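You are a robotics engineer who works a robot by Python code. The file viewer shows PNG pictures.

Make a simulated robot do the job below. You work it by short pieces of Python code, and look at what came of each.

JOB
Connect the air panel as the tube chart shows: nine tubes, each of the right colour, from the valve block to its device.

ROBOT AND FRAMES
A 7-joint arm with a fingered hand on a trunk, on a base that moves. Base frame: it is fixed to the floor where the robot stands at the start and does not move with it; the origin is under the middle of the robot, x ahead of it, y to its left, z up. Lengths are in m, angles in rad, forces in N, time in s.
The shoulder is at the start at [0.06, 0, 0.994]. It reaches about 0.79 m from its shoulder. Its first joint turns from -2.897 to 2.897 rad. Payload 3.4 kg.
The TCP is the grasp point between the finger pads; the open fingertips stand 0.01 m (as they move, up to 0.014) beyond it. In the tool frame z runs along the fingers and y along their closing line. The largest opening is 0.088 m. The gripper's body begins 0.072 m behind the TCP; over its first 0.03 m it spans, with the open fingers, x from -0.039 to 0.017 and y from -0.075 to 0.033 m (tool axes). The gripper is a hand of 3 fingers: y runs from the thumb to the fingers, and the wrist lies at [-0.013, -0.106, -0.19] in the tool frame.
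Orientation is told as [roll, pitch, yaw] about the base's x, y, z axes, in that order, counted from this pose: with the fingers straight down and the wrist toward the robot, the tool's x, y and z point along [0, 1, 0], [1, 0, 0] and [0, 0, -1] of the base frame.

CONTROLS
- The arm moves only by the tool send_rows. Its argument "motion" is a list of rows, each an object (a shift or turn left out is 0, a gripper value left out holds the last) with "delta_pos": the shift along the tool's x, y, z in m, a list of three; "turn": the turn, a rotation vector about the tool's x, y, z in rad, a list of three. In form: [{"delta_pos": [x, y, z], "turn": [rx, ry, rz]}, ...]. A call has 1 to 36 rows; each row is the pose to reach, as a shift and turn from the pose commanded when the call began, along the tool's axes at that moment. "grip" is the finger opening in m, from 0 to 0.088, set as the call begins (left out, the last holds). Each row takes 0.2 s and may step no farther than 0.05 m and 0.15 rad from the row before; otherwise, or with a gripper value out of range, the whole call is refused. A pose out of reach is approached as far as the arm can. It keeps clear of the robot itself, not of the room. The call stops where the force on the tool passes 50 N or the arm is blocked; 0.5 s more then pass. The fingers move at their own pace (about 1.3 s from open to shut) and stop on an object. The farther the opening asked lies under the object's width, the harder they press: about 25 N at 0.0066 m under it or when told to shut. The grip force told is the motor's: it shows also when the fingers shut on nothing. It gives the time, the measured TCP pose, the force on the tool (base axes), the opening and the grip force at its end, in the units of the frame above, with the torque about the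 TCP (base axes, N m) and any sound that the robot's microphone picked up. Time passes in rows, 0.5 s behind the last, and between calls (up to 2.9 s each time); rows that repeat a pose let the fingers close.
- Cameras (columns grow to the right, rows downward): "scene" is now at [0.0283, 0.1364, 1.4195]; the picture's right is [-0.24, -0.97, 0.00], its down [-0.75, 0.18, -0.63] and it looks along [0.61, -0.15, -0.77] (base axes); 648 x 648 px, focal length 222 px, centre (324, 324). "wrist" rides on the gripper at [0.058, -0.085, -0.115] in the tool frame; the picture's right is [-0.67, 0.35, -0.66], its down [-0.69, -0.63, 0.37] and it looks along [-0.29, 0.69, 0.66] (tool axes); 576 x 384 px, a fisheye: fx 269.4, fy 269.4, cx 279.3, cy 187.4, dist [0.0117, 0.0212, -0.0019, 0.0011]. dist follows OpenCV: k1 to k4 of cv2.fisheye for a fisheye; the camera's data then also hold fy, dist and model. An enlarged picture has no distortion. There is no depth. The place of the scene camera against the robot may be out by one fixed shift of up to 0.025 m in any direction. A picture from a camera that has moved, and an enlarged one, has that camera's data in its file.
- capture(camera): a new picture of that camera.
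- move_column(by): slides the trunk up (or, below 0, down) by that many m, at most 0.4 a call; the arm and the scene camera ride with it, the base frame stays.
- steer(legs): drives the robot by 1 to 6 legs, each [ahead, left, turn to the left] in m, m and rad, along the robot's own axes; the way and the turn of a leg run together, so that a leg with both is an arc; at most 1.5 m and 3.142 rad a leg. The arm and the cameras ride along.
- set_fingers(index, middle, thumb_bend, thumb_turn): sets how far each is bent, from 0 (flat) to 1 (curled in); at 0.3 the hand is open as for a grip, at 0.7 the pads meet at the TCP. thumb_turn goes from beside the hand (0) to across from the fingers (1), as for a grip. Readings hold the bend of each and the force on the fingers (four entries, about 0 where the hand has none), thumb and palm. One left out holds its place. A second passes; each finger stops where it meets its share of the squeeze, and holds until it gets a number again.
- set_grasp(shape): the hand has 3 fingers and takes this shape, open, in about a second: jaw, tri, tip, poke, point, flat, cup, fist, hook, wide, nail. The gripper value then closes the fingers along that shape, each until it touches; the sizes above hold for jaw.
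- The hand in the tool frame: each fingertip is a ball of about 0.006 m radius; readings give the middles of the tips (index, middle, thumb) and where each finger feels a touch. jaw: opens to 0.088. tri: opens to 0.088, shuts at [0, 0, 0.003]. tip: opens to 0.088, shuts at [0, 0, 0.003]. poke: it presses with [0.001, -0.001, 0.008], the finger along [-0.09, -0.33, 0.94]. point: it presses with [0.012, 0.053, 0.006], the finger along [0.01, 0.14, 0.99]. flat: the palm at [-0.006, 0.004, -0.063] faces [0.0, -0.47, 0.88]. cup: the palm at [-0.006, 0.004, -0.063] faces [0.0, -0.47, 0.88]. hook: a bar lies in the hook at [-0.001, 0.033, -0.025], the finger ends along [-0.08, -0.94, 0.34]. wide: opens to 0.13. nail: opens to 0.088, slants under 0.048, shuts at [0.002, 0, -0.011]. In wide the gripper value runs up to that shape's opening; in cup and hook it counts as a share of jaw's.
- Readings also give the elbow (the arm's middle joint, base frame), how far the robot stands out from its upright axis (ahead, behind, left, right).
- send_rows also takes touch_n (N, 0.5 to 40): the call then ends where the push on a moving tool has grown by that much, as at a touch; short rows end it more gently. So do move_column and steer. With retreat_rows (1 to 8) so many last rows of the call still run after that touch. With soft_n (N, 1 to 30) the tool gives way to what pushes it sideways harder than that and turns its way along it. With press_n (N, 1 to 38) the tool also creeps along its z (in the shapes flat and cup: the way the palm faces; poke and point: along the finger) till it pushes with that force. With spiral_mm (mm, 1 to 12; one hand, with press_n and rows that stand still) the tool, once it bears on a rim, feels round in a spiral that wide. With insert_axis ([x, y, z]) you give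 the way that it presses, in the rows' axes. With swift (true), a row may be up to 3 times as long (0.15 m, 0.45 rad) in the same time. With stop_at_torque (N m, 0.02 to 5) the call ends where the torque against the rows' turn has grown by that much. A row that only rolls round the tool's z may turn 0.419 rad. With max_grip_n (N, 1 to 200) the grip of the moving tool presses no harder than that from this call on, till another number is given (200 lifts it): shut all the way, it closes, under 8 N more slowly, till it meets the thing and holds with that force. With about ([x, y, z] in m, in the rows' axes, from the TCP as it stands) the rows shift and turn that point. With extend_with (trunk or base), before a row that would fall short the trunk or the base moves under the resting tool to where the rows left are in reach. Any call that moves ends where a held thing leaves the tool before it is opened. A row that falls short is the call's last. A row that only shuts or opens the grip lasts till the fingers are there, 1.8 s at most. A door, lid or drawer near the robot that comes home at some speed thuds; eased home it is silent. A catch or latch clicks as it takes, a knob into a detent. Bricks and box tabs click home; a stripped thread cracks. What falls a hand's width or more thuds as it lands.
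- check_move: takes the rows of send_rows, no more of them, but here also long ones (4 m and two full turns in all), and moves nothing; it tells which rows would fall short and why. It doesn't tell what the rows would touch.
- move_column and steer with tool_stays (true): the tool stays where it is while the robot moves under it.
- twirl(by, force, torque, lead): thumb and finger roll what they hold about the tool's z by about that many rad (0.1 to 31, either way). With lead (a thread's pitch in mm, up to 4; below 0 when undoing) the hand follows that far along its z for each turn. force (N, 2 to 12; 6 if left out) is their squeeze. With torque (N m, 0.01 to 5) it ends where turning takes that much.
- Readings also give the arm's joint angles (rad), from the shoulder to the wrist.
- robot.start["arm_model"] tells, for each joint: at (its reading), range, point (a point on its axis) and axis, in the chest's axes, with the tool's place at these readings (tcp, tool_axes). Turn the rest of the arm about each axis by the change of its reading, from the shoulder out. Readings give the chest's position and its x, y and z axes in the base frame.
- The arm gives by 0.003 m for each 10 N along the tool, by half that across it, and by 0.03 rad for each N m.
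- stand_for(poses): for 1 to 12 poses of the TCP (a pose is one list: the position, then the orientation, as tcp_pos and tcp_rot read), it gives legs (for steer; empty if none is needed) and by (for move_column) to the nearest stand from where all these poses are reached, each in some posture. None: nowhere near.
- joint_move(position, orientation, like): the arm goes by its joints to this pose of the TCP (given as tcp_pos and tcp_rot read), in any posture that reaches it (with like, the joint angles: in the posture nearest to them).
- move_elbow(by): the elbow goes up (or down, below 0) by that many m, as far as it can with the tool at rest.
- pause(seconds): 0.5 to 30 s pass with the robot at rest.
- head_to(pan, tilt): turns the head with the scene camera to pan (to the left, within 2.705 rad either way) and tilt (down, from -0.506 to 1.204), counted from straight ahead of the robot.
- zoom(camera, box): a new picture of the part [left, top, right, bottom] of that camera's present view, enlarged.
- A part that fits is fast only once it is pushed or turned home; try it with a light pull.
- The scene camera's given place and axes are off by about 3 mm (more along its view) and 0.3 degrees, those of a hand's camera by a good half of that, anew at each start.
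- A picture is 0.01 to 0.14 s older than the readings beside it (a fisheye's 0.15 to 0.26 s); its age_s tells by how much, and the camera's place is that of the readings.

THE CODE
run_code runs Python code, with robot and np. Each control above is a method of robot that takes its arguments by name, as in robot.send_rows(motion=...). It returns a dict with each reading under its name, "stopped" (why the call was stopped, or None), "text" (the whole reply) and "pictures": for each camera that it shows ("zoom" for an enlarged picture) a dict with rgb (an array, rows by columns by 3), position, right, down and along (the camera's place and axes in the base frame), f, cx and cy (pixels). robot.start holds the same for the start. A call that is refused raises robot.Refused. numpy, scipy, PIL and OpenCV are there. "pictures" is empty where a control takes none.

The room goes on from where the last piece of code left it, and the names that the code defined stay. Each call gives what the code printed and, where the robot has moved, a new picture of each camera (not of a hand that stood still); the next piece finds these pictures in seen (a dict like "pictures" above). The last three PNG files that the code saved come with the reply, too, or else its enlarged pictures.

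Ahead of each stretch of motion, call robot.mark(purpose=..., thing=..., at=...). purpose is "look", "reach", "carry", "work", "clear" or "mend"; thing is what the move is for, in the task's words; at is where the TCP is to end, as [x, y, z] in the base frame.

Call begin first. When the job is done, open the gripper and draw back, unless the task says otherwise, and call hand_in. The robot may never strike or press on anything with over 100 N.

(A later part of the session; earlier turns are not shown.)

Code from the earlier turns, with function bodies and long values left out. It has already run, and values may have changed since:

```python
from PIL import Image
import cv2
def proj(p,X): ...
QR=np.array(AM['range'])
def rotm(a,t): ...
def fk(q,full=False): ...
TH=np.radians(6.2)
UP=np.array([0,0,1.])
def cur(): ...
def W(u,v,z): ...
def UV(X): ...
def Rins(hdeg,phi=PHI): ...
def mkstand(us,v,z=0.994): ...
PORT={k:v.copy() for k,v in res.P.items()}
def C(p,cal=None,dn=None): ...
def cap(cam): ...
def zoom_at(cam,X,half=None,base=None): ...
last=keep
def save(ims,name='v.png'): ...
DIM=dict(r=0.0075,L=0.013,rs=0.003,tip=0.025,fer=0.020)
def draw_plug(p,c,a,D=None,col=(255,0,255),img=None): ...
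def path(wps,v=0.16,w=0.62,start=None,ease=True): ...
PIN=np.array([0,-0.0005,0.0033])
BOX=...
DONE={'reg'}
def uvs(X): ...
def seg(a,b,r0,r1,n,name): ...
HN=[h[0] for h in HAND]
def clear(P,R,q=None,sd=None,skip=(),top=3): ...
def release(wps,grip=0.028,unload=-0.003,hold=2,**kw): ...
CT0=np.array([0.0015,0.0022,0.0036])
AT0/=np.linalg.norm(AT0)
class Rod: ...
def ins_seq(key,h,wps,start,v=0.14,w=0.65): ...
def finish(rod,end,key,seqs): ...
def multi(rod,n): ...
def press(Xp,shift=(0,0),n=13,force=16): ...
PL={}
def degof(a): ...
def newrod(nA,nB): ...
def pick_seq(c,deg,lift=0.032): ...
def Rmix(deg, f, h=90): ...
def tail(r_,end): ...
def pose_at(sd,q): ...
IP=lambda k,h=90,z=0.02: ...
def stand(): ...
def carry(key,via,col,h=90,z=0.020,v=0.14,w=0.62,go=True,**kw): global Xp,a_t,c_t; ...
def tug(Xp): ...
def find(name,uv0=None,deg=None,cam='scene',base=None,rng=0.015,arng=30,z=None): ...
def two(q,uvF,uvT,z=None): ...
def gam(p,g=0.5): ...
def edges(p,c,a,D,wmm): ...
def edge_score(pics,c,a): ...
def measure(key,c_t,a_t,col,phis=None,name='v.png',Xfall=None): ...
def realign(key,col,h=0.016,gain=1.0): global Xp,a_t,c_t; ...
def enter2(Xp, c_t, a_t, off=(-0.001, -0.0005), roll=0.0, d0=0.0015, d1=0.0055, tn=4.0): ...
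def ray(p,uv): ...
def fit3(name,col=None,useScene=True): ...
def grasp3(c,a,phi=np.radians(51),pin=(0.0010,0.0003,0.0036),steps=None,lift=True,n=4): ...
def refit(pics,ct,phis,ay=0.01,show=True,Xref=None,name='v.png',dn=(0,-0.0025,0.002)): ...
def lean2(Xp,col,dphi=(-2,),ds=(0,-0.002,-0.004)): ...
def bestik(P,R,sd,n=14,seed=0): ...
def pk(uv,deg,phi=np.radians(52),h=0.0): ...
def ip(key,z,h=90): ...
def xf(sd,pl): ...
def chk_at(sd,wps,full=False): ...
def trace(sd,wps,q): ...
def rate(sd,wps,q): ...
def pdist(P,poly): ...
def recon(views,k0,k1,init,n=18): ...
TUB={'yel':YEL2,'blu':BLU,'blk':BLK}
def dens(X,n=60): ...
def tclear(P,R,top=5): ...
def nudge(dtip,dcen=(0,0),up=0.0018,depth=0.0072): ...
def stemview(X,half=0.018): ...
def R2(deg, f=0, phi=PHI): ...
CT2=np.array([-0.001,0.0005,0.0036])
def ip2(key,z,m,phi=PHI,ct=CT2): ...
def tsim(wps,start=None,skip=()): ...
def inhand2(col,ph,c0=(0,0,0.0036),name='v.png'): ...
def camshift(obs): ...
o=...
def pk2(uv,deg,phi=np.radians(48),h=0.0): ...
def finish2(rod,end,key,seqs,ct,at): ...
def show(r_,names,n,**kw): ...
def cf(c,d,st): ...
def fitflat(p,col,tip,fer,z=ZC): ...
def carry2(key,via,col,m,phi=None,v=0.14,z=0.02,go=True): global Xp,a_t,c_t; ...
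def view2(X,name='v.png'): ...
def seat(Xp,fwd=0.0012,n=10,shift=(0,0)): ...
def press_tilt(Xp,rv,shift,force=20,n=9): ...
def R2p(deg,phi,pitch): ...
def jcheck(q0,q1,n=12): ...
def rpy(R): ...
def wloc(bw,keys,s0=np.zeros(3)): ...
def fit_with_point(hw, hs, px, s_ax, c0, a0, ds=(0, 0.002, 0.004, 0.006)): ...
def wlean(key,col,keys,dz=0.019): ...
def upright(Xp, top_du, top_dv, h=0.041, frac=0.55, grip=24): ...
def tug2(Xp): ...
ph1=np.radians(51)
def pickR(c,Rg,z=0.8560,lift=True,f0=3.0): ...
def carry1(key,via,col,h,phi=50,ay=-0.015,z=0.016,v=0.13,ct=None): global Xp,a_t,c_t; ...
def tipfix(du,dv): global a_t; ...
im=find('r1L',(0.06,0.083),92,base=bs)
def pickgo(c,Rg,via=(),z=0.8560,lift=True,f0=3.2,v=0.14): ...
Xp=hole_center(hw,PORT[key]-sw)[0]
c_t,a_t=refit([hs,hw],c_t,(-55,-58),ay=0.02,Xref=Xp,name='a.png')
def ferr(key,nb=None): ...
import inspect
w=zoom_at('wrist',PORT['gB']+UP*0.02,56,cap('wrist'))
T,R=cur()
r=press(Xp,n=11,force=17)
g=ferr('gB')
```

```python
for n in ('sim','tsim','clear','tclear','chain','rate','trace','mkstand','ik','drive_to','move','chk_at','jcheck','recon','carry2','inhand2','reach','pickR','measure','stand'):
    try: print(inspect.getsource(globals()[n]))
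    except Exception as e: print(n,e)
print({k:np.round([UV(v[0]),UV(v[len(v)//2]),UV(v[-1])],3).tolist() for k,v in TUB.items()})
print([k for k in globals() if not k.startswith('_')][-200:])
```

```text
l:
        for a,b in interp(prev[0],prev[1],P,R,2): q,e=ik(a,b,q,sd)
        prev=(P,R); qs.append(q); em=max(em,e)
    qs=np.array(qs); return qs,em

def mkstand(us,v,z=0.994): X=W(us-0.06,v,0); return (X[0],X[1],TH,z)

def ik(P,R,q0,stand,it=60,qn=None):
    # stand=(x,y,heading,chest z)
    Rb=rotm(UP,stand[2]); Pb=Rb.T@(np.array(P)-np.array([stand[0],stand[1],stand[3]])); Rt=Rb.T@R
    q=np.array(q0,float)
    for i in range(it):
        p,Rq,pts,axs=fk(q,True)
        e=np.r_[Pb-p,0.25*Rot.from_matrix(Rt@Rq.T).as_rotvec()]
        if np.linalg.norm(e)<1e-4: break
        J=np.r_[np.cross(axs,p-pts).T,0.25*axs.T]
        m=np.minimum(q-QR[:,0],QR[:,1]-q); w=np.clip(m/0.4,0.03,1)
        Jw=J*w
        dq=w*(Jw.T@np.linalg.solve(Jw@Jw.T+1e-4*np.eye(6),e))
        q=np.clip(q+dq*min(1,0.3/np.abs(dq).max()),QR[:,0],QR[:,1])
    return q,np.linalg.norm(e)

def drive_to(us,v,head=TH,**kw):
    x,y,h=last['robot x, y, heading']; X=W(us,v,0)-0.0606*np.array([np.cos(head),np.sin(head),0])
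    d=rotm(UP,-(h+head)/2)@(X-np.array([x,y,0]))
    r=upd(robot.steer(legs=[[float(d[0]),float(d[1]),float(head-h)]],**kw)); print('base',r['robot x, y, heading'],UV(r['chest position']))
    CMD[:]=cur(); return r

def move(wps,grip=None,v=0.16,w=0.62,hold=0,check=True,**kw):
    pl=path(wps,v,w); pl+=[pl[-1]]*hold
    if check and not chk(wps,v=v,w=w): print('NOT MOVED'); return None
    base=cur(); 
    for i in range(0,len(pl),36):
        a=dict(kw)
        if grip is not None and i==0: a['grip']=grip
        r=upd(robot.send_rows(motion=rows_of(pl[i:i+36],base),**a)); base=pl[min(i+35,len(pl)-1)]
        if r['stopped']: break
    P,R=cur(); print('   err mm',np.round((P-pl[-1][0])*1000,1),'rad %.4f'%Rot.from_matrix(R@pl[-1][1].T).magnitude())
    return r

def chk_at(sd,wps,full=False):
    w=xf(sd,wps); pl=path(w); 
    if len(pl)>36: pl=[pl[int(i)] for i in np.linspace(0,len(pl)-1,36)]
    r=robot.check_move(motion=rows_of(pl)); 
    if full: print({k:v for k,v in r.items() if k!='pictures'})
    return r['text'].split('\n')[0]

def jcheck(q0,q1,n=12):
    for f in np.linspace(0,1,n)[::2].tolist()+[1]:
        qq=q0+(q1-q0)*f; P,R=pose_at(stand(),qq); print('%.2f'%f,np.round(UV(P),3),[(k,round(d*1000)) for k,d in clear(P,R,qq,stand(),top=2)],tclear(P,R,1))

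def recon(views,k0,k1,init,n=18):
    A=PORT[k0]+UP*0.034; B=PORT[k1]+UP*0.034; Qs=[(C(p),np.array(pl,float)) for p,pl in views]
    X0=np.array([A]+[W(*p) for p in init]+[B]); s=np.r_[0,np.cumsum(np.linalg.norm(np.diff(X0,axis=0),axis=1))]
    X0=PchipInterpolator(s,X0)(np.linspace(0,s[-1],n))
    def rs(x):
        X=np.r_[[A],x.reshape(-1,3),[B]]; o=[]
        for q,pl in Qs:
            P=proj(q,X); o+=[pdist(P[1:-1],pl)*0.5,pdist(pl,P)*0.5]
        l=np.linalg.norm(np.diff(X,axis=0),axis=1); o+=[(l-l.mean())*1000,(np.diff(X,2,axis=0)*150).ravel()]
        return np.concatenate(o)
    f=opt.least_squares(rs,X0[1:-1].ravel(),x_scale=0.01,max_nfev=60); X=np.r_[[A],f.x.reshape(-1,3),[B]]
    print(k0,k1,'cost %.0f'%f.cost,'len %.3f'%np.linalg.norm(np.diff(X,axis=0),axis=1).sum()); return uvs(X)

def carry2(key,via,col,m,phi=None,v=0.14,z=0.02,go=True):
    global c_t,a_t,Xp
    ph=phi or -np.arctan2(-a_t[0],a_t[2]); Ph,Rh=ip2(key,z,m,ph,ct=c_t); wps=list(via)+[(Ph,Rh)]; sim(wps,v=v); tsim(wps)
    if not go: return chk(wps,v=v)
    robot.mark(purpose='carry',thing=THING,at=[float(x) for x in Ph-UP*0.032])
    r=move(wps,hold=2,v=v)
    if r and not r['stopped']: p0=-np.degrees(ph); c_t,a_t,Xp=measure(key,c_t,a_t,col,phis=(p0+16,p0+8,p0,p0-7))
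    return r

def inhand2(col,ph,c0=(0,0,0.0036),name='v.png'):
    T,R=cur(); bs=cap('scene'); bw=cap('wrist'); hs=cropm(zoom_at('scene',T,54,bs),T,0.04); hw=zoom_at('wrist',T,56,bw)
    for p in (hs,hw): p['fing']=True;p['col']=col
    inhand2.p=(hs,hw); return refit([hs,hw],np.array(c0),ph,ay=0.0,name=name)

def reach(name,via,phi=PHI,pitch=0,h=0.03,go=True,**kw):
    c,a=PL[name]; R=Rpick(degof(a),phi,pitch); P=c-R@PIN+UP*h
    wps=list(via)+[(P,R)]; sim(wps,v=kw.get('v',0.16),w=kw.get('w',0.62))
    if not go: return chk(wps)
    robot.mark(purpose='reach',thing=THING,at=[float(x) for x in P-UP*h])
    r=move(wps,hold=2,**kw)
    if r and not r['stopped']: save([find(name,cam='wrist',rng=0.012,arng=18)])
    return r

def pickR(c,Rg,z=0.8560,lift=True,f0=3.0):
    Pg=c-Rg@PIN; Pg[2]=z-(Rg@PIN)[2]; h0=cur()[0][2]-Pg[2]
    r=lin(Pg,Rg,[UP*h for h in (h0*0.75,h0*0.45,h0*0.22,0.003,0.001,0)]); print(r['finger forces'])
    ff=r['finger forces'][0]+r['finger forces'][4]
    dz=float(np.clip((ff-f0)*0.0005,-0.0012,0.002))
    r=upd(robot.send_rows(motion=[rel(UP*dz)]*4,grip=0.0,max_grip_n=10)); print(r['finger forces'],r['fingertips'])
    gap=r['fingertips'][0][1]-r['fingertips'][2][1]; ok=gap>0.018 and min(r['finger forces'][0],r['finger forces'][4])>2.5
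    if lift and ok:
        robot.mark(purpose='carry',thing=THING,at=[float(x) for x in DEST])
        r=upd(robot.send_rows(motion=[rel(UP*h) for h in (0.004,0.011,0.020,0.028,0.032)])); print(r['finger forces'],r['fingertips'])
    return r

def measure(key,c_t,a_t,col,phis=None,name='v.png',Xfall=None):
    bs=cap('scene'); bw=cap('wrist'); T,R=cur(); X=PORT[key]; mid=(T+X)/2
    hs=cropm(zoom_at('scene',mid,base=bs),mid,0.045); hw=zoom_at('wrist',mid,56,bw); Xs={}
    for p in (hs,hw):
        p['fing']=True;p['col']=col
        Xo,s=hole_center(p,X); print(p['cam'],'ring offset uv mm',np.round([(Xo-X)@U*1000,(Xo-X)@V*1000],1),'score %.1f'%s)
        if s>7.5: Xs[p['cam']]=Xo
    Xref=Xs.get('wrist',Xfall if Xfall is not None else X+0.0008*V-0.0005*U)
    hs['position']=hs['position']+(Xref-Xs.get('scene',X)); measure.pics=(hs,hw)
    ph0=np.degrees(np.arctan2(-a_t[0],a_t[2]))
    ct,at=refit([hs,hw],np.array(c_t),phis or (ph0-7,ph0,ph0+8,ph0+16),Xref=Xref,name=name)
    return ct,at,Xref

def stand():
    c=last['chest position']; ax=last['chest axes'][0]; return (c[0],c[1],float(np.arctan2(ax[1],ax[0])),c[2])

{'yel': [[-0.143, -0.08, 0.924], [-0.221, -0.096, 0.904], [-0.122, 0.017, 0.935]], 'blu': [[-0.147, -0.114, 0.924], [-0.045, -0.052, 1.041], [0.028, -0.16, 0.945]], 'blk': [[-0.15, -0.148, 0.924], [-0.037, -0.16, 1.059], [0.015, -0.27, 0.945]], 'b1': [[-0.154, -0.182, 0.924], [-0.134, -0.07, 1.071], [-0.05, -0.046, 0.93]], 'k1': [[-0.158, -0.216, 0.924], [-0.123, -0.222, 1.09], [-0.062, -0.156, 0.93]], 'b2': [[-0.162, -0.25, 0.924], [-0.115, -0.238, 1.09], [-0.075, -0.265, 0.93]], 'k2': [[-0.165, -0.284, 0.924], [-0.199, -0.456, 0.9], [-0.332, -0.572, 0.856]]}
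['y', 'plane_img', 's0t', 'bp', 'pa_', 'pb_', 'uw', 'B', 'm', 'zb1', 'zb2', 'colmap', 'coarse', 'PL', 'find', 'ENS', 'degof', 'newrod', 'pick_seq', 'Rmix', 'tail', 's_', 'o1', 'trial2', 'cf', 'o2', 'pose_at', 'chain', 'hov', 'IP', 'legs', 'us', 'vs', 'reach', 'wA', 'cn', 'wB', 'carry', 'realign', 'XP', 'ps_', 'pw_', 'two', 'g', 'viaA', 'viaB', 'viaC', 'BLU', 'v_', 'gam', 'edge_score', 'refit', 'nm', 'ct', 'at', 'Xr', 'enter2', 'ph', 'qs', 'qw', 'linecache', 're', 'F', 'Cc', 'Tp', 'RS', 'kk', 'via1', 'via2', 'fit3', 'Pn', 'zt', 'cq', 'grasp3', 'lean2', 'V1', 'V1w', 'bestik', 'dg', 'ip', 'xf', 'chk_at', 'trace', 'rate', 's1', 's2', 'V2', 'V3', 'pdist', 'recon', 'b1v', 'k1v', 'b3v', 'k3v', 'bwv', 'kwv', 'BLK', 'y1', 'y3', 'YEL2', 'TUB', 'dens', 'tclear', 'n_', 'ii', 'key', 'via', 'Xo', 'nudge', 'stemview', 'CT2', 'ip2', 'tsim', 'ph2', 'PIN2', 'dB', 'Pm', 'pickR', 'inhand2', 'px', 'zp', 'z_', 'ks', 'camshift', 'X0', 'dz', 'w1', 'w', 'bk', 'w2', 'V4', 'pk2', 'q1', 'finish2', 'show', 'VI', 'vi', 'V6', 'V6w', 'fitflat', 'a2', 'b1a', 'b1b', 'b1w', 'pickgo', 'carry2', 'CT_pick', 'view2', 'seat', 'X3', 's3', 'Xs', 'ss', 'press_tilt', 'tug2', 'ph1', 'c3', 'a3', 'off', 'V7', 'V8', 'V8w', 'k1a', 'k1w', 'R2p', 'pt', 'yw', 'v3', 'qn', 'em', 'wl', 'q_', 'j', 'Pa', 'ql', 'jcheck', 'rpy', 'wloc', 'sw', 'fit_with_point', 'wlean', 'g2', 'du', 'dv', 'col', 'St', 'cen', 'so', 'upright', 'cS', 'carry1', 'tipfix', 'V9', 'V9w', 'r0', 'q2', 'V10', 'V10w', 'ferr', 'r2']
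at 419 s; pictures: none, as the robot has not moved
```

```python
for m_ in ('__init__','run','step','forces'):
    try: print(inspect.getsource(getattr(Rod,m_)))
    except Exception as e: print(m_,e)
print([k for k in Rod.__dict__])
print({k:np.round([v[0],v[len(v)//2],v[-1]],3).tolist() for k,v in TUB.items()})
print({k:np.round(UV(v),3).tolist() for k,v in PORT.items()})
print({k:(np.round(UV(v[0]),3).tolist(),round(degof(v[1]))) for k,v in PL.items()})
```

```text
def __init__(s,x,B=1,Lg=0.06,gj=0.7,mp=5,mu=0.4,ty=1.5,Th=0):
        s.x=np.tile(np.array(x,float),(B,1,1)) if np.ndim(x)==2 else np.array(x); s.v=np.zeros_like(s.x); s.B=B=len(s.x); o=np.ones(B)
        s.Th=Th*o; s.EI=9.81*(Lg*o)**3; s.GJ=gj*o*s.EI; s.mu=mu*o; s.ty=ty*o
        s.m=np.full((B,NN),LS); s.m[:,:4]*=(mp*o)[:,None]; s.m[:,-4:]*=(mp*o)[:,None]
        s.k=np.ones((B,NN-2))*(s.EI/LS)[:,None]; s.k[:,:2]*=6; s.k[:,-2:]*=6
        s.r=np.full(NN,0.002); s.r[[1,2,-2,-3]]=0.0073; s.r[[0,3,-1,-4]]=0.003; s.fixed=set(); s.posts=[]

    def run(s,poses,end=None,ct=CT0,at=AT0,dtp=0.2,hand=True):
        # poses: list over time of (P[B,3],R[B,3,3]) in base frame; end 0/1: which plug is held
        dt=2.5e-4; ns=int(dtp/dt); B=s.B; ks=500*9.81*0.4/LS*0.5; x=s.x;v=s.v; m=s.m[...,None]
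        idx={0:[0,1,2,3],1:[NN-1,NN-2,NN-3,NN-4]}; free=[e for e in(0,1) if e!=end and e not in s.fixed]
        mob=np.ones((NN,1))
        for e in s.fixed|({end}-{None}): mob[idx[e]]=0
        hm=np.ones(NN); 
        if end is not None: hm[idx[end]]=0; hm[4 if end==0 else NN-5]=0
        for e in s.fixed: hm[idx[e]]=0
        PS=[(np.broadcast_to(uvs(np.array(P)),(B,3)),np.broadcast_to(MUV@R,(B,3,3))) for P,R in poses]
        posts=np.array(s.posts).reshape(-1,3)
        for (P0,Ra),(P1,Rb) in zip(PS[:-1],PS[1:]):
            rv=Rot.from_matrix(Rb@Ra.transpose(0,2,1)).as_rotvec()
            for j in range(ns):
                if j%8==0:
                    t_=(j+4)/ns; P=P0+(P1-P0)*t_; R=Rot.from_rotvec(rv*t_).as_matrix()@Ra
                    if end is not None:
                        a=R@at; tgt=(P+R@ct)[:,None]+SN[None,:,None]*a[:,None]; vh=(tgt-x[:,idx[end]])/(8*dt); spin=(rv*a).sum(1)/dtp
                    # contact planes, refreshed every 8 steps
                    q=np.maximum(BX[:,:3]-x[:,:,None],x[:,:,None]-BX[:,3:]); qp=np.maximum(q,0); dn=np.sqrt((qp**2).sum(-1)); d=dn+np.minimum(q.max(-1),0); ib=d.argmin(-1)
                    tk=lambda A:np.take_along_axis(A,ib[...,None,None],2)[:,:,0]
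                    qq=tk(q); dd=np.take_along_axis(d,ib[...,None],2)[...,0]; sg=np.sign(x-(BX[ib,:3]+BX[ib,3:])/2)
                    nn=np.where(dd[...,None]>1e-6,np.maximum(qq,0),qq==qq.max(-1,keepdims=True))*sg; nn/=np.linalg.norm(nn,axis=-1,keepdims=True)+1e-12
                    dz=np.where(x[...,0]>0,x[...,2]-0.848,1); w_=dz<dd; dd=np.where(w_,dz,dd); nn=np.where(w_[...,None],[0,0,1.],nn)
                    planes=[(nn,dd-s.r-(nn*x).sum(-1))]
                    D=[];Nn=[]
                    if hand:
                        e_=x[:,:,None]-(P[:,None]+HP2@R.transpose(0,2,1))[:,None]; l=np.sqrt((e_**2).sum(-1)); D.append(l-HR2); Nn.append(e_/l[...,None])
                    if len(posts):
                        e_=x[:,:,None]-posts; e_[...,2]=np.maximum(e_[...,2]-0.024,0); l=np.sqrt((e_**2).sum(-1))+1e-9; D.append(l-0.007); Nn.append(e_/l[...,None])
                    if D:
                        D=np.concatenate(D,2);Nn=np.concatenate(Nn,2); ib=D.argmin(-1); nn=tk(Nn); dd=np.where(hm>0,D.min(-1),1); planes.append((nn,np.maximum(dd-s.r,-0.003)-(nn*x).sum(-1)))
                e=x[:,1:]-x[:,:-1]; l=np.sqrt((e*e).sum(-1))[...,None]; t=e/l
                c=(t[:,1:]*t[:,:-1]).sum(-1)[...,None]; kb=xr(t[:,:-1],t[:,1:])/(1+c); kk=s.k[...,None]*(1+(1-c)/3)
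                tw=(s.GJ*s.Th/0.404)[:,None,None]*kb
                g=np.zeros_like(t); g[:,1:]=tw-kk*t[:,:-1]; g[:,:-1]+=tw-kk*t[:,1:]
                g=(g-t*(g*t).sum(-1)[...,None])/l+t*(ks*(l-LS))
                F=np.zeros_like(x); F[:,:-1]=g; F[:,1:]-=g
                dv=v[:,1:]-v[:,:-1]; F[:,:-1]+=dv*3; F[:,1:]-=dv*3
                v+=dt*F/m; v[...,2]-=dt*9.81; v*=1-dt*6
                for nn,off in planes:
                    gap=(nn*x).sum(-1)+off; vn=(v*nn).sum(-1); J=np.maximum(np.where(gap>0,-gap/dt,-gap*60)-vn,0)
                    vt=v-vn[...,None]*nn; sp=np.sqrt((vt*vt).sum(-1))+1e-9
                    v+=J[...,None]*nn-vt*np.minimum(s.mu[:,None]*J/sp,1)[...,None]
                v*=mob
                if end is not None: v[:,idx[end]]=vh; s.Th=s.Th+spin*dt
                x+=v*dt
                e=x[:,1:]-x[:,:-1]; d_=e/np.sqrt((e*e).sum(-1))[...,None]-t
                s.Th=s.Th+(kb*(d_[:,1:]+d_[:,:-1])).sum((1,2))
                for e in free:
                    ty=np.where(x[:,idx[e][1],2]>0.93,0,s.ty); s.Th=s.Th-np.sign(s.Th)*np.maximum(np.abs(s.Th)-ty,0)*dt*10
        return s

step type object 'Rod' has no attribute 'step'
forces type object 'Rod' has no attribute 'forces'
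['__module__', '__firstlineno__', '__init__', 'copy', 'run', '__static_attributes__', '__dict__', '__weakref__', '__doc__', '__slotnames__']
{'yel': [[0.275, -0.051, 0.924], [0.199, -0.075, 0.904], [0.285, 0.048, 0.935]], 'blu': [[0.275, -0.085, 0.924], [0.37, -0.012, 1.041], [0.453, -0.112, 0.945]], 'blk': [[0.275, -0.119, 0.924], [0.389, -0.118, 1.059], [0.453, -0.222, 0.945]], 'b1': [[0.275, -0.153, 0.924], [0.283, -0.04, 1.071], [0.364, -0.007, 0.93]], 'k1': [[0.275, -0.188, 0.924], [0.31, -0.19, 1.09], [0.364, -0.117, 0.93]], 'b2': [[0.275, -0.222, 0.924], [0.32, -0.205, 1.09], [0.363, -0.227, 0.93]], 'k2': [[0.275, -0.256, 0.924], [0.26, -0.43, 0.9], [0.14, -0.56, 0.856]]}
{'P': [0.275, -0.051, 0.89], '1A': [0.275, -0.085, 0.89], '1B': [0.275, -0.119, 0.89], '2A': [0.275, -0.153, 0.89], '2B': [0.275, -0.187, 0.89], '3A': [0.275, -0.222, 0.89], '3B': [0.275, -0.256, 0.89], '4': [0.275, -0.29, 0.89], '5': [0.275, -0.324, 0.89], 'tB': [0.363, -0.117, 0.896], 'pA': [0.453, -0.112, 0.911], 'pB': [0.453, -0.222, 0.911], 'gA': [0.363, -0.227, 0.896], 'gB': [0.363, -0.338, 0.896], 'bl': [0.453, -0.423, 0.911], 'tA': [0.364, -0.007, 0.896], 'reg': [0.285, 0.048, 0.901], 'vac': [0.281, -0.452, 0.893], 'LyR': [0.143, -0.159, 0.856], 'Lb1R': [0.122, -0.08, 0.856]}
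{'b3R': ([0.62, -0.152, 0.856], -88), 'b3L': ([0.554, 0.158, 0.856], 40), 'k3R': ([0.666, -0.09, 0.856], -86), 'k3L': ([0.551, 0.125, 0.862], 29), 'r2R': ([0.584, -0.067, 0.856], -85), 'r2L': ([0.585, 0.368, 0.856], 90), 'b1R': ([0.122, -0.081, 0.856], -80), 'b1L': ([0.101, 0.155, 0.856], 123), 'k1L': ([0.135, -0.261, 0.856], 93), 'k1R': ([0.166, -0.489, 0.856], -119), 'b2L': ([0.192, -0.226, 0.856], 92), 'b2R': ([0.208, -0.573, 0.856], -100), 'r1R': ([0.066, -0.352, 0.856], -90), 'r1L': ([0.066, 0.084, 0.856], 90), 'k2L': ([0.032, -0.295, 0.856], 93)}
at 419 s; pictures: none, as the robot has not moved
```

```python
r=release(None,grip=0.026,unload=-0.002)
bs=cap('scene'); q1=zoom_at('scene',W(0.36,-0.22,0.97),130,bs); q2=zoom_at('scene',W(0.58,0.13,0.86),150,bs); 
save([q1,q2],'v.png')
```

```text
t 420.8 stop: None | uvz [ 0.3603 -0.3673  0.9469] rot [ 0.861 -0.037  0.141] F [0.1, 0.9, -0.4] T [-0.04, 0.01, 0.01] w 0.0272 gf 0.0
   q [ 0.65  0.78  0.61  1.21  0.7   0.82 -0.42] elb [-0.05 -0.49  1.12] {"joints allow a turn about the tool's z of": [1.222, -0.873]}
at 421 s; pictures: scene, wrist, v.png
```

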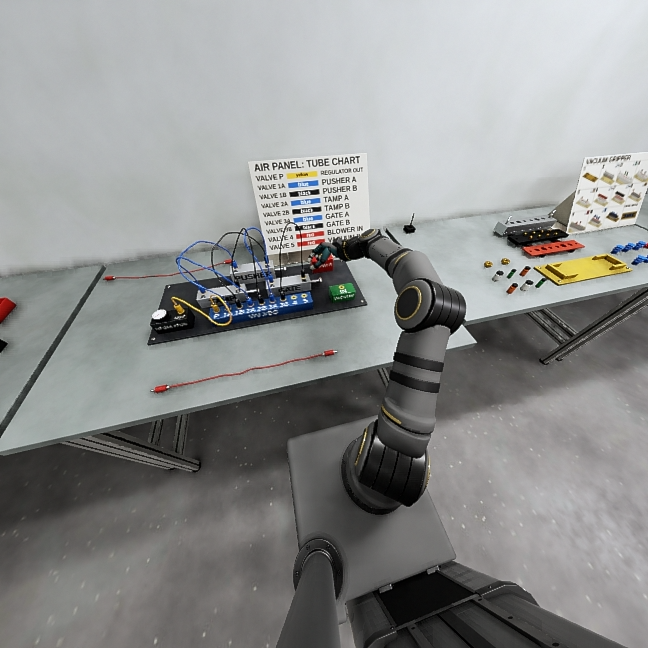

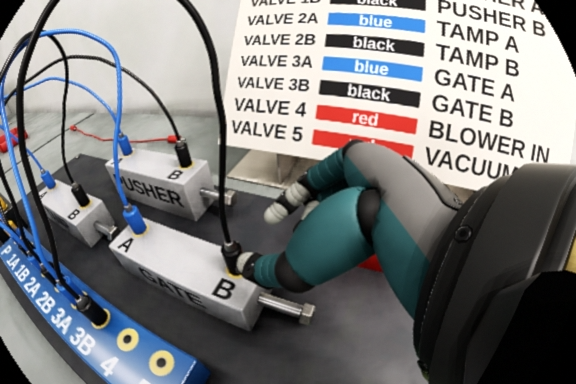

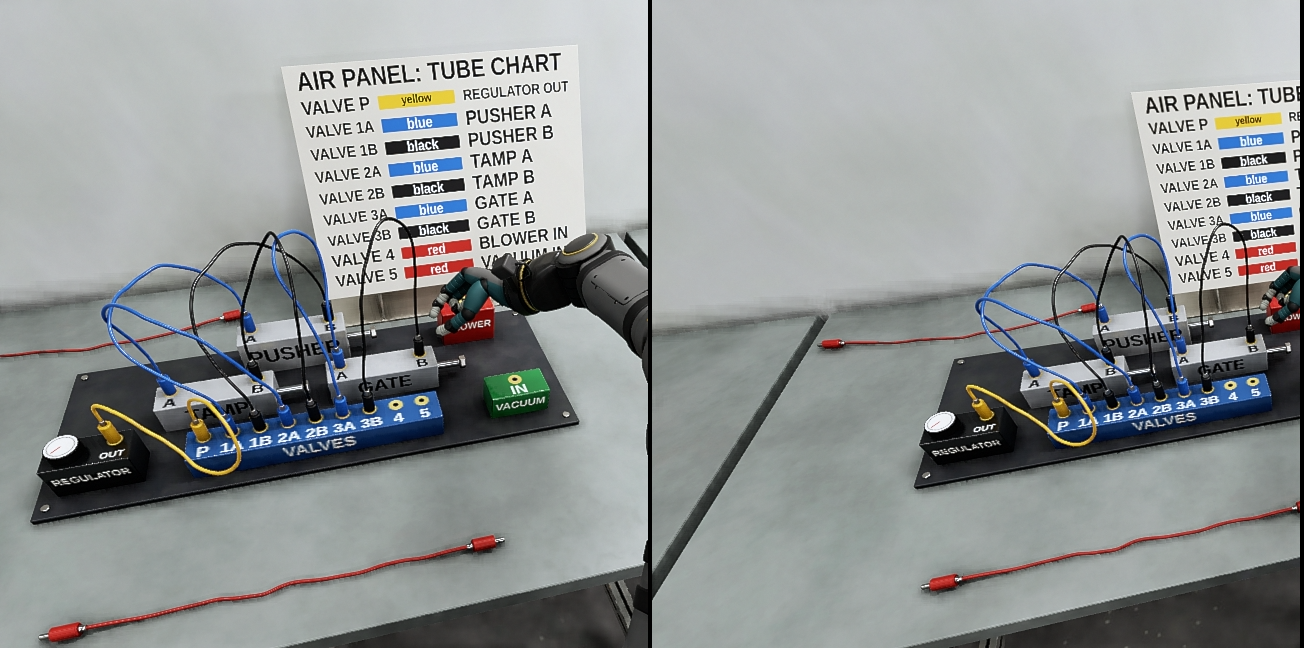

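```python
q3=zoom_at('scene',PORT['1B']+UP*0.02,60,bs); q4=zoom_at('scene',W(0.35,-0.19,0.99),100,bs); bw=cap('wrist'); 
save([q3,q4],'v.png')
w4=robot.zoom(camera='wrist',box=[0,0,384,384])['pictures']['zoom']; Image.fromarray(w4['rgb']).save('w.png')
```

```text
at 421 s; pictures: v.png, w.png
```

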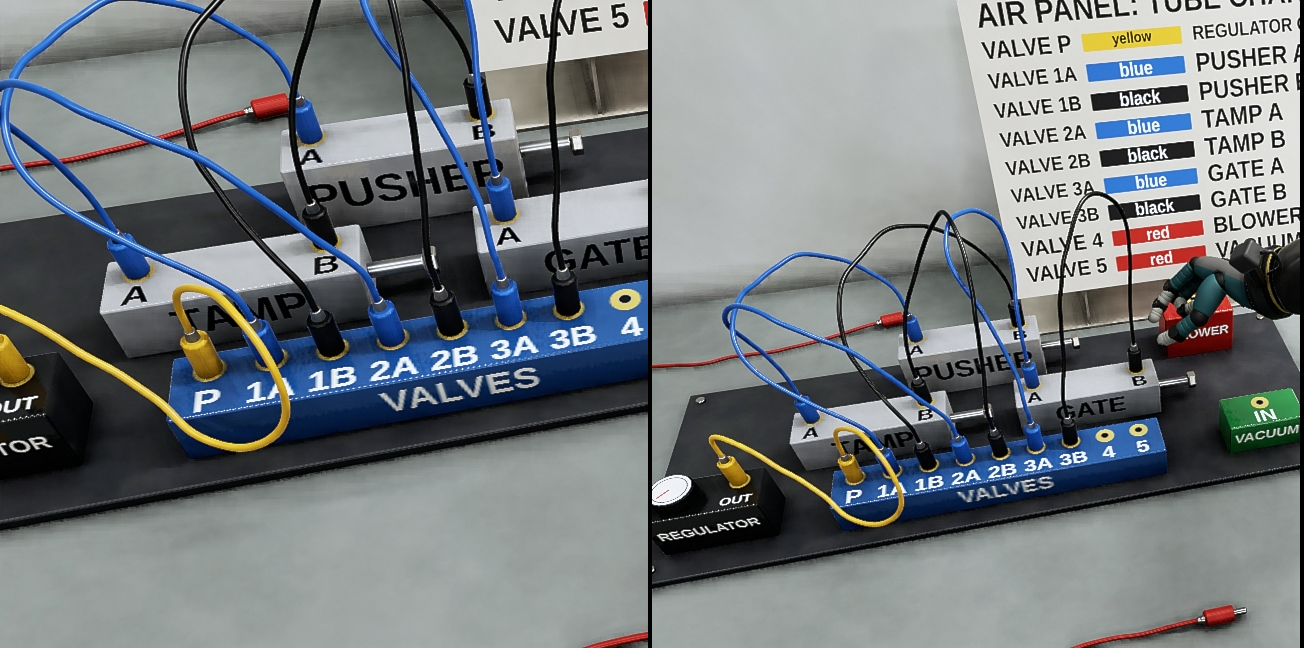

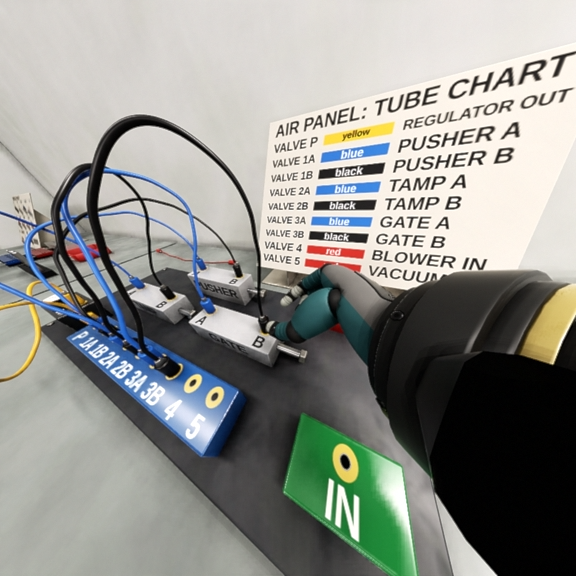

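```python
sh=lambda L:[(x-652,y) for x,y in L]
k2s=sh([(1068,418),(1063,380),(1062,320),(1066,260),(1076,215),(1095,192),(1118,205),(1130,250),(1132,300),(1134,345)])
k2w=[(160,360),(140,335),(120,290),(97,240),(92,190),(105,140),(140,118),(180,135),(220,170),(250,215),(260,270),(262,315)]
TUB['k2']=recon([(q4,k2s),(w4,k2w)],'3B','gB',[(0.275,-0.256,1.02),(0.32,-0.3,1.09),(0.363,-0.338,1.02)])
b2s=sh([(1033,422),(1020,380),(995,330),(965,285),(946,245),(950,220),(975,208),(1000,220),(1014,260),(1020,320),(1030,362)])
b2w=[(143,352),(120,310),(90,260),(68,215),(72,190),(100,170),(140,178),(180,200),(195,230),(197,270),(204,298)]
TUB['b2']=recon([(q4,b2s),(w4,b2w)],'3A','gA',[(0.275,-0.2,1.02),(0.32,-0.2,1.09),(0.363,-0.227,1.02)])
print(np.round(TUB['k2'][::2],3)); print(np.round(TUB['b2'][::2],3))
im=q4['rgb'].copy()
for k,X in TUB.items():
    for p in proj(C(q4),np.array([W(*x) for x in X])): cv2.circle(im,(int(p[0]),int(p[1])),2,(255,0,255),-1)
o=[find(n) for n in ('r2R','r2L','r1R','r1L')]
save([im]+o[:2],'v.png'); print(BOX)
```

```text
Traceback (most recent call last):
  File "code237", line 4, in <module>
    TUB['k2']=recon([(q4,k2s),(w4,k2w)],'3B','gB',[(0.275,-0.256,1.02),(0.32,-0.3,1.09),(0.363,-0.338,1.02)])
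              ~~~~~^^^^^^^^^^^^^^^^^^^^^^^^^^^^^^^^^^^^^^^^^^^^^^^^^^^^^^^^^^^^^^^^^^^^^^^^^^^^^^^^^^^^^^^^^^
  File "code140", line 5, in recon
    A=PORT[k0]+UP*0.034; B=PORT[k1]+UP*0.034; Qs=[(C(p),np.array(pl,float)) for p,pl in views]
                                                   ~^^^
  File "code14", line 11, in C
    cal=(cal or CAL)[p['cam']]; Rc=camR(p)
                     ~^^^^^^^
KeyError: 'cam'
at 421 s; pictures: none, as the robot has not moved
```

```python
w4=dict(w4); w4['cam']='wrist'
TUB['k2']=recon([(q4,k2s),(w4,k2w)],'3B','gB',[(0.275,-0.256,1.02),(0.32,-0.3,1.09),(0.363,-0.338,1.02)])
b2s=sh([(1033,422),(1020,380),(995,330),(965,285),(946,245),(950,220),(975,208),(1000,220),(1014,260),(1020,320),(1030,362)])
b2w=[(143,352),(120,310),(90,260),(68,215),(72,190),(100,170),(140,178),(180,200),(195,230),(197,270),(204,298)]
TUB['b2']=recon([(q4,b2s),(w4,b2w)],'3A','gA',[(0.275,-0.2,1.02),(0.32,-0.2,1.09),(0.363,-0.227,1.02)])
print(np.round(TUB['k2'][::2],3)); print(np.round(TUB['b2'][::2],3))
im=q4['rgb'].copy(); im2=w4['rgb'].copy()
for k,X in TUB.items():
    for p in proj(C(q4),np.array([W(*x) for x in X])): cv2.circle(im,(int(p[0]),int(p[1])),2,(255,0,255),-1)
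    for p in proj(C(w4),np.array([W(*x) for x in X])): cv2.circle(im2,(int(p[0]),int(p[1])),2,(255,0,255),-1)
save([im,im2],'v.png'); print(BOX)
```

```text
3B gB cost 19 len 0.392
3A gA cost 24 len 0.394
[[ 0.275 -0.256  0.924]
 [ 0.284 -0.26   0.969]
 [ 0.296 -0.267  1.012]
 [ 0.309 -0.278  1.055]
 [ 0.332 -0.295  1.09 ]
 [ 0.359 -0.327  1.087]
 [ 0.375 -0.342  1.046]
 [ 0.373 -0.342  1.   ]
 [ 0.366 -0.339  0.954]]
[[ 0.275 -0.222  0.924]
 [ 0.289 -0.22   0.969]
 [ 0.303 -0.208  1.013]
 [ 0.319 -0.192  1.055]
 [ 0.353 -0.19   1.084]
 [ 0.388 -0.216  1.076]
 [ 0.398 -0.234  1.038]
 [ 0.384 -0.232  0.995]
 [ 0.369 -0.229  0.952]]
{'valve': (0.241, 0.289, -0.344, -0.031, 0.8895), 'tamp': (0.334, 0.378, -0.139, 0.012, 0.8954), 'push': (0.419, 0.466, -0.244, -0.09, 0.9106), 'gate': (0.331, 0.377, -0.358, -0.206, 0.8955), 'blow': (0.422, 0.47, -0.461, -0.38, 0.9104), 'vac': (0.247, 0.295, -0.491, -0.409, 0.8924), 'regul': (0.251, 0.299, 0.025, 0.127, 0.9006), 'gauge': (0.252, 0.29, 0.082, 0.12, 0.916), 'rodT': (0.345, 0.365, -0.185, -0.139, 0.884), 'rodG': (0.345, 0.365, -0.407, -0.358, 0.884), 'rodP': (0.432, 0.452, -0.29, -0.244, 0.894), 'plate': (0.22, 0.49, -0.535, 0.16, 0.855), 'table': (0, 0.69, -2, 2, 0.8485), 'cbase': (0.51, 0.7, -0.65, -0.226, 0.853)}
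at 421 s; pictures: v.png
```

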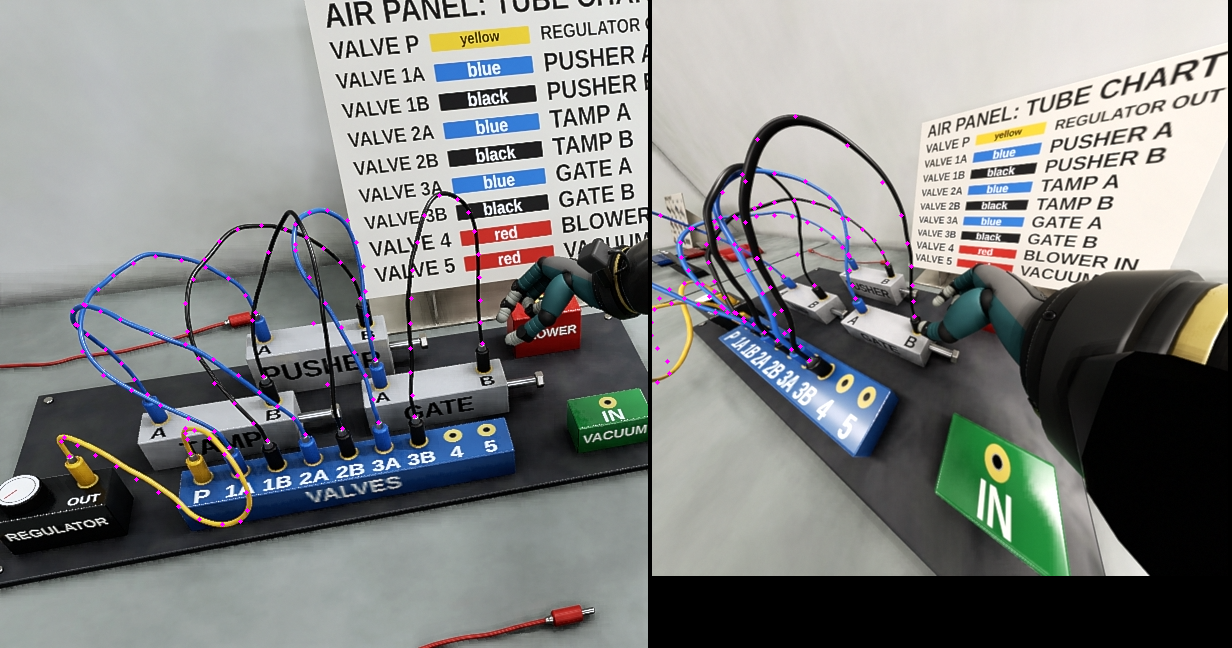

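```python
print(QR.T); print(UV(last['chest position']), stand(), TH)
print(sorted(set(HN)))
o=[find(n,base=bs) for n in ('r1R','r1L','r2R','r2L')]; save(o,'v.png')
```

```text
[[-2.8623 -1.4661 -2.5656  0.0349 -2.8623 -2.0071 -3.002 ]
 [ 2.8623  2.0595  2.5656  2.5656  2.8623  2.0071  3.002 ]]
[-0.2823 -0.3857  0.949 ] (0.1696, -0.3695, 0.10911125186731131, 0.949) 0.10821041362364843
['cam', 'index', 'mid', 'palm', 'thumb', 'wrist']
r1R 0.95 fit c [ 0.0656 -0.3521  0.8559] a [ 0.0037 -1.     -0.    ] deg -89.8 n [[('b', 105), ('s', 34), ('f', 10)]] cost 2.8  
r1L 0.91 fit c [0.0662 0.0839 0.8559] a [ 0.0056  1.     -0.    ] deg 89.7 n [[('b', 125), ('s', 34), ('f', 13)]] cost 4.3  
r2R 0.90 fit c [ 0.5855 -0.0644  0.8559] a [ 0.1573 -0.9876  0.    ] deg -81.0 n [[('b', 70), ('s', 15), ('f', 14)]] cost 2.1  
r2L 0.84 fit c [0.5859 0.368  0.8559] a [ 0.1196  0.9928 -0.0001] deg 83.1 n [[('b', 96), ('s', 37), ('f', 15)]] cost 2.6
at 421 s; pictures: v.png
```

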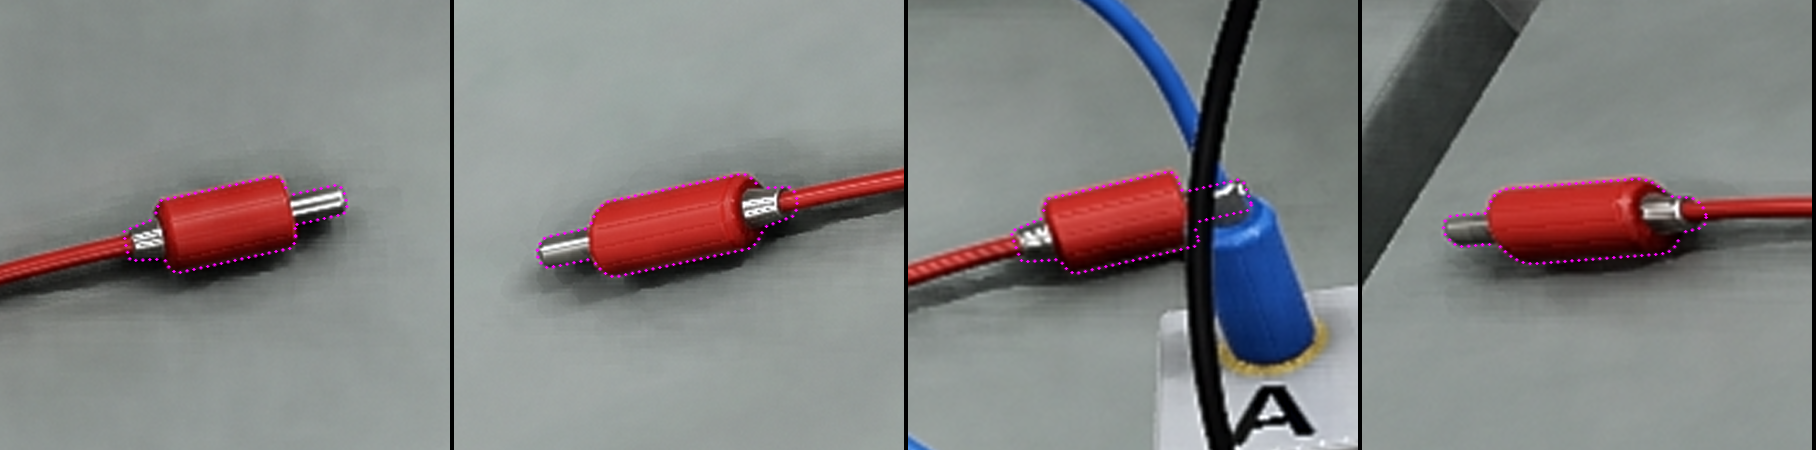

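```python
def armtube(q,sd,skip=()):
    Rb=rotm(UP,sd[2]); pts=fk(q,True)[2]@Rb.T+np.array([sd[0],sd[1],sd[3]])
    ex=seg(pts[3],pts[5],0.06,0.045,9,'forearm')+seg(pts[1],pts[3],0.065,0.06,6,'upper'); X=uvs(np.array([e[1] for e in ex])); rr=np.array([e[2] for e in ex])
    return min([((np.linalg.norm(X[:,None]-dens(Y)[None],axis=-1).min(1)-rr).min(),k) for k,Y in TUB.items() if k not in skip])
def full(sd,wps,q,name=''):
    st=pose_at(sd,q); qs,em=trace(sd,wps,q); pl=path(wps,start=st); best={}; tb={}; at_=(9,'')
    for (P,R),qq in zip(pl,qs):
        for k,d in clear(P,R,qq,sd): best[k]=min(best.get(k,9),d)
        for k,d in tclear(P,R): tb[k]=min(tb.get(k,999),d)
        at_=min(at_,armtube(qq,sd))
    m=np.minimum(qs-QR[:,0],QR[:,1]-qs); j=m.min(0).argmin()
    print('%-7s n%d err %.3f marg %.2f(q%d) dq %.2f q4 %.2f..%.2f'%(name,len(pl),em,m.min(),j+1,np.abs(np.diff(np.r_[[q],qs],axis=0)).max(),qs[:,3].min(),qs[:,3].max()),np.round(qs[-1],2),[(k,round(d*1000)) for k,d in sorted(best.items(),key=lambda t:t[1])[:2]],sorted(tb.items(),key=lambda t:t[1])[:2],'arm %d %s'%(at_[0]*1000,at_[1]))
    return qs[-1]
q0=np.array(last['joint angles']); s0=stand(); P0,R0=cur()
print([tclear(P0+UP*h,R0,1) for h in (0,0.05,0.1,0.15,0.2)])
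for z in (0.95,1.116,1.17):
    sd=s0[:3]+(z,); print('z',z)
    Ph=pk((0.0656,-0.352),-90,ph1,0.035)
    q=full(sd,[(W(0.22,-0.42,max(1.0,z-0.08)),Rmix(-90,0.55)),Ph],q0,'reach'); q=full(sd,[pk((0.0656,-0.352),-90,ph1,0)],q,'down')
    for h in (60,):
        q2=full(sd,[(W(0.075,-0.36,0.90),Rmix(-90,0)),(W(0.2,-0.42,0.98),Rmix(-105,0.45)),(W(0.39,-0.44,0.985),Rmix(-118,0.95)),ip('bl',0.016,h)],q,'bl%d'%h)
```

```text
[[('index-k2', 29)], [('index-k2', 24)], [('index-k2', 25)], [('index-k2', 43)], [('thumb-k2', 73)]]
z 0.95
reach   n16 err 0.000 marg 0.08(q4) dq 0.15 q4 1.23..2.49 [ 0.8  -0.99  1.18  2.49  0.19  0.62  0.04] [('index-pluggB', 39), ('thumb-pluggB', 42)] [('index-k2', 30), ('thumb-k2', 39)] arm 174 k2
down    n3 err 0.000 marg 0.03(q4) dq 0.08 q4 2.50..2.53 [ 0.85 -0.99  1.32  2.53  0.24  0.53  0.1 ] [('index-plate', 112), ('mid-plate', 126)] [('index-k2', 166), ('palm-k2', 175)] arm 230 yel
bl60    n19 err 0.000 marg 0.04(q4) dq 0.14 q4 1.08..2.53 [0.66 0.91 0.77 1.08 0.18 0.39 0.34] [('index-blow', 40), ('thumb-blow', 41)] [('cam-k2', 82), ('thumb-k2', 86)] arm 154 k2
z 1.116
reach   n16 err 0.005 marg 0.00(q4) dq 0.99 q4 1.24..2.57 [ 0.17  0.57  0.81  2.53 -1.77  1.24  1.88] [('index-vac', 120), ('index-valve', 121)] [('index-k2', 52), ('thumb-k2', 54)] arm 216 k2
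down    n3 err 0.000 marg 0.05(q4) dq 0.09 q4 2.48..2.52 [ 0.1   0.74  0.7   2.48 -1.89  1.31  1.97] [('index-plate', 112), ('mid-plate', 126)] [('index-k2', 166), ('palm-k2', 175)] arm 230 yel
bl60    n19 err 0.004 marg 0.00(q4) dq 0.30 q4 1.13..2.57 [ 0.81  1.43  1.14  1.13 -0.79  0.19  0.72] [('index-blow', 40), ('thumb-blow', 41)] [('cam-k2', 82), ('thumb-k2', 86)] arm 154 k2
z 1.17
reach   n17 err 0.003 marg 0.00(q4) dq 1.21 q4 1.24..2.57 [-0.26  0.69  0.37  2.45 -1.84  1.12  2.09] [('index-plate', 125), ('index-valve', 130)] [('thumb-k2', 89), ('index-k2', 90)] arm 239 yel
down    n3 err 0.000 marg 0.13(q4) dq 0.09 q4 2.38..2.44 [-0.29  0.85  0.33  2.38 -1.92  1.15  2.18] [('index-plate', 112), ('mid-plate', 126)] [('index-k2', 166), ('palm-k2', 175)] arm 230 yel
bl60    n19 err 0.000 marg 0.02(q4) dq 0.24 q4 1.04..2.54 [ 0.69  1.42  0.87  1.04 -2.51 -0.15  2.61] [('index-blow', 40), ('thumb-blow', 41)] [('cam-k2', 82), ('thumb-k2', 86)] arm 154 k2
at 421 s; pictures: none, as the robot has not moved
```

```python
print({k:v for k,v in last.items() if 'stand' in k or 'out' in k})
sd=mkstand(-0.224,-0.445,0.95); print(sd,s0)
Ph=pk((0.0656,-0.352),-90,ph1,0.035)
wR=[(W(0.22,-0.45,1.0),Rmix(-90,0.55)),Ph]
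q=full(sd,wR,q0,'reach'); q=full(sd,[pk((0.0656,-0.352),-90,ph1,0)],q,'down'); qP=q
for h in (50,60,70,80):
    wB=[(W(0.075,-0.36,0.90),Rmix(-90,0)),(W(0.2,-0.42,0.98),Rmix(-100,0.45)),(W(0.39,-0.44,0.985),Rmix(h-178,0.95)),ip('bl',0.016,h)]
    q2=full(sd,wB,q,'bl%d'%h); q3=full(sd,[ip('bl',-0.013,h)],q2,'in')
print(np.round(Rins(60)-Rmix(-120,1),3))
print(chk_at(sd,wR))
```

```text
{"joints allow a turn about the tool's z of": [1.222, -0.873], 'stands out': [0.683, 0.275, 0.274, 0.265]}
(np.float64(0.17431688571366416), np.float64(-0.4286812607930155), np.float64(0.10821041362364843), 0.95) (0.1696, -0.3695, 0.10911125186731131, 0.949)
reach   n16 err 0.000 marg 0.23(q4) dq 0.16 q4 1.24..2.34 [ 0.79 -0.95  1.32  2.33  0.1   0.75  0.26] [('index-blow', 61), ('mid-blow', 62)] [('index-k2', 88), ('thumb-k2', 93)] arm 226 k2
down    n3 err 0.000 marg 0.20(q4) dq 0.07 q4 2.34..2.37 [ 0.84 -0.97  1.44  2.37  0.14  0.67  0.32] [('index-plate', 112), ('mid-plate', 126)] [('index-k2', 166), ('palm-k2', 175)] arm 230 yel
bl50    n20 err 0.000 marg 0.20(q4) dq 0.14 q4 1.28..2.37 [ 0.42  0.72  0.53  1.28 -0.16  0.14  1.01] [('index-blow', 40), ('thumb-blow', 41)] [('cam-k2', 64), ('thumb-k2', 82)] arm 136 k2
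in      n2 err 0.000 marg 1.25(q4) dq 0.04 q4 1.30..1.32 [ 0.42  0.76  0.52  1.32 -0.17  0.07  1.  ] [('index-blow', 11), ('thumb-blow', 12)] [('cam-k2', 62), ('thumb-k2', 87)] arm 134 k2
bl60    n19 err 0.000 marg 0.20(q4) dq 0.14 q4 1.16..2.37 [0.56 0.86 0.75 1.16 0.06 0.29 0.53] [('index-blow', 40), ('thumb-blow', 41)] [('cam-k2', 82), ('thumb-k2', 86)] arm 154 k2
in      n2 err 0.000 marg 1.14(q4) dq 0.03 q4 1.18..1.20 [0.58 0.91 0.77 1.2  0.05 0.23 0.49] [('index-blow', 11), ('thumb-blow', 12)] [('cam-k2', 80), ('thumb-k2', 93)] arm 153 k2
bl70    n19 err 0.000 marg 0.20(q4) dq 0.15 q4 0.95..2.37 [0.57 0.99 0.81 0.95 0.16 0.52 0.26] [('index-blow', 40), ('thumb-blow', 41)] [('thumb-k2', 90), ('index-k2', 97)] arm 173 k2
in      n2 err 0.000 marg 0.94(q4) dq 0.03 q4 0.98..1.00 [0.59 1.04 0.84 1.   0.16 0.46 0.2 ] [('index-blow', 11), ('thumb-blow', 12)] [('thumb-k2', 97), ('cam-k2', 97)] arm 171 k2
bl80    n19 err 0.000 marg 0.20(q4) dq 0.20 q4 0.58..2.37 [0.46 1.17 0.81 0.58 0.18 0.83 0.11] [('index-blow', 40), ('thumb-blow', 41)] [('thumb-k2', 93), ('index-k2', 95)] arm 190 k2
in      n2 err 0.000 marg 0.59(q4) dq 0.05 q4 0.62..0.66 [0.49 1.19 0.83 0.66 0.19 0.77 0.06] [('index-blow', 11), ('thumb-blow', 12)] [('thumb-k2', 102), ('cam-k2', 113)] arm 189 k2
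[[ 0. -0.  0.]
 [-0. -0.  0.]
 [ 0.  0.  0.]]
every row is in reach
at 421 s; pictures: scene, wrist
```

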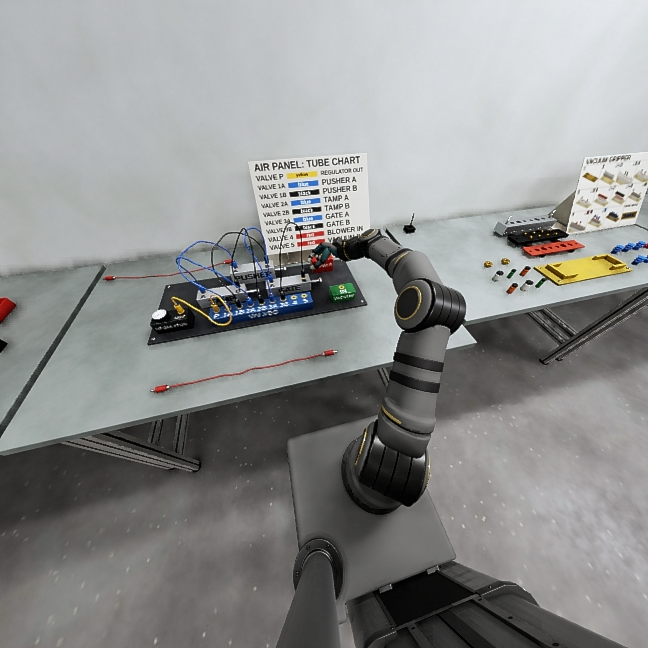

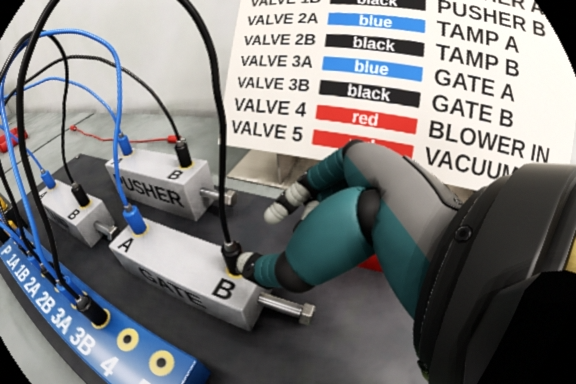

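```python
import time; t0=time.time()
rod=newrod('r1R','r1L'); s_=pick_seq(PL['r1R'][0],-90)
VB={'a':[(W(0.2,-0.42,0.98),Rmix(-98,0.45)),(W(0.39,-0.44,0.985),Rmix(-108,0.95))],
    'b':[(W(0.17,-0.46,1.0),Rmix(-95,0.45)),(W(0.38,-0.47,1.02),Rmix(-108,0.9))],
    'c':[(W(0.2,-0.39,1.05),Rmix(-98,0.45)),(W(0.39,-0.42,1.05),Rmix(-108,0.9))]}
seqs=[s_+ins_seq('bl',70,VB[k],s_[-1]) for k in VB for i in range(3)]
rB=multi(rod,len(VB)); finish(rB,0,'bl',seqs); show(rB,list(VB),3); print(time.time()-t0)
cs,ds=tail(rB,1); print(np.round(cs,3),np.round(ds))
```

```text
18.031004667282104
[[ 0.162 -0.173  0.856]
 [ 0.164 -0.17   0.856]
 [ 0.172 -0.167  0.857]
 [ 0.158 -0.206  0.856]
 [ 0.163 -0.206  0.856]
 [ 0.17  -0.207  0.857]
 [ 0.18  -0.174  0.857]
 [ 0.188 -0.174  0.858]
 [ 0.191 -0.172  0.858]] [121. 125. 126. 129. 131. 134. 133. 139. 135.]
at 421 s; pictures: v.png
```

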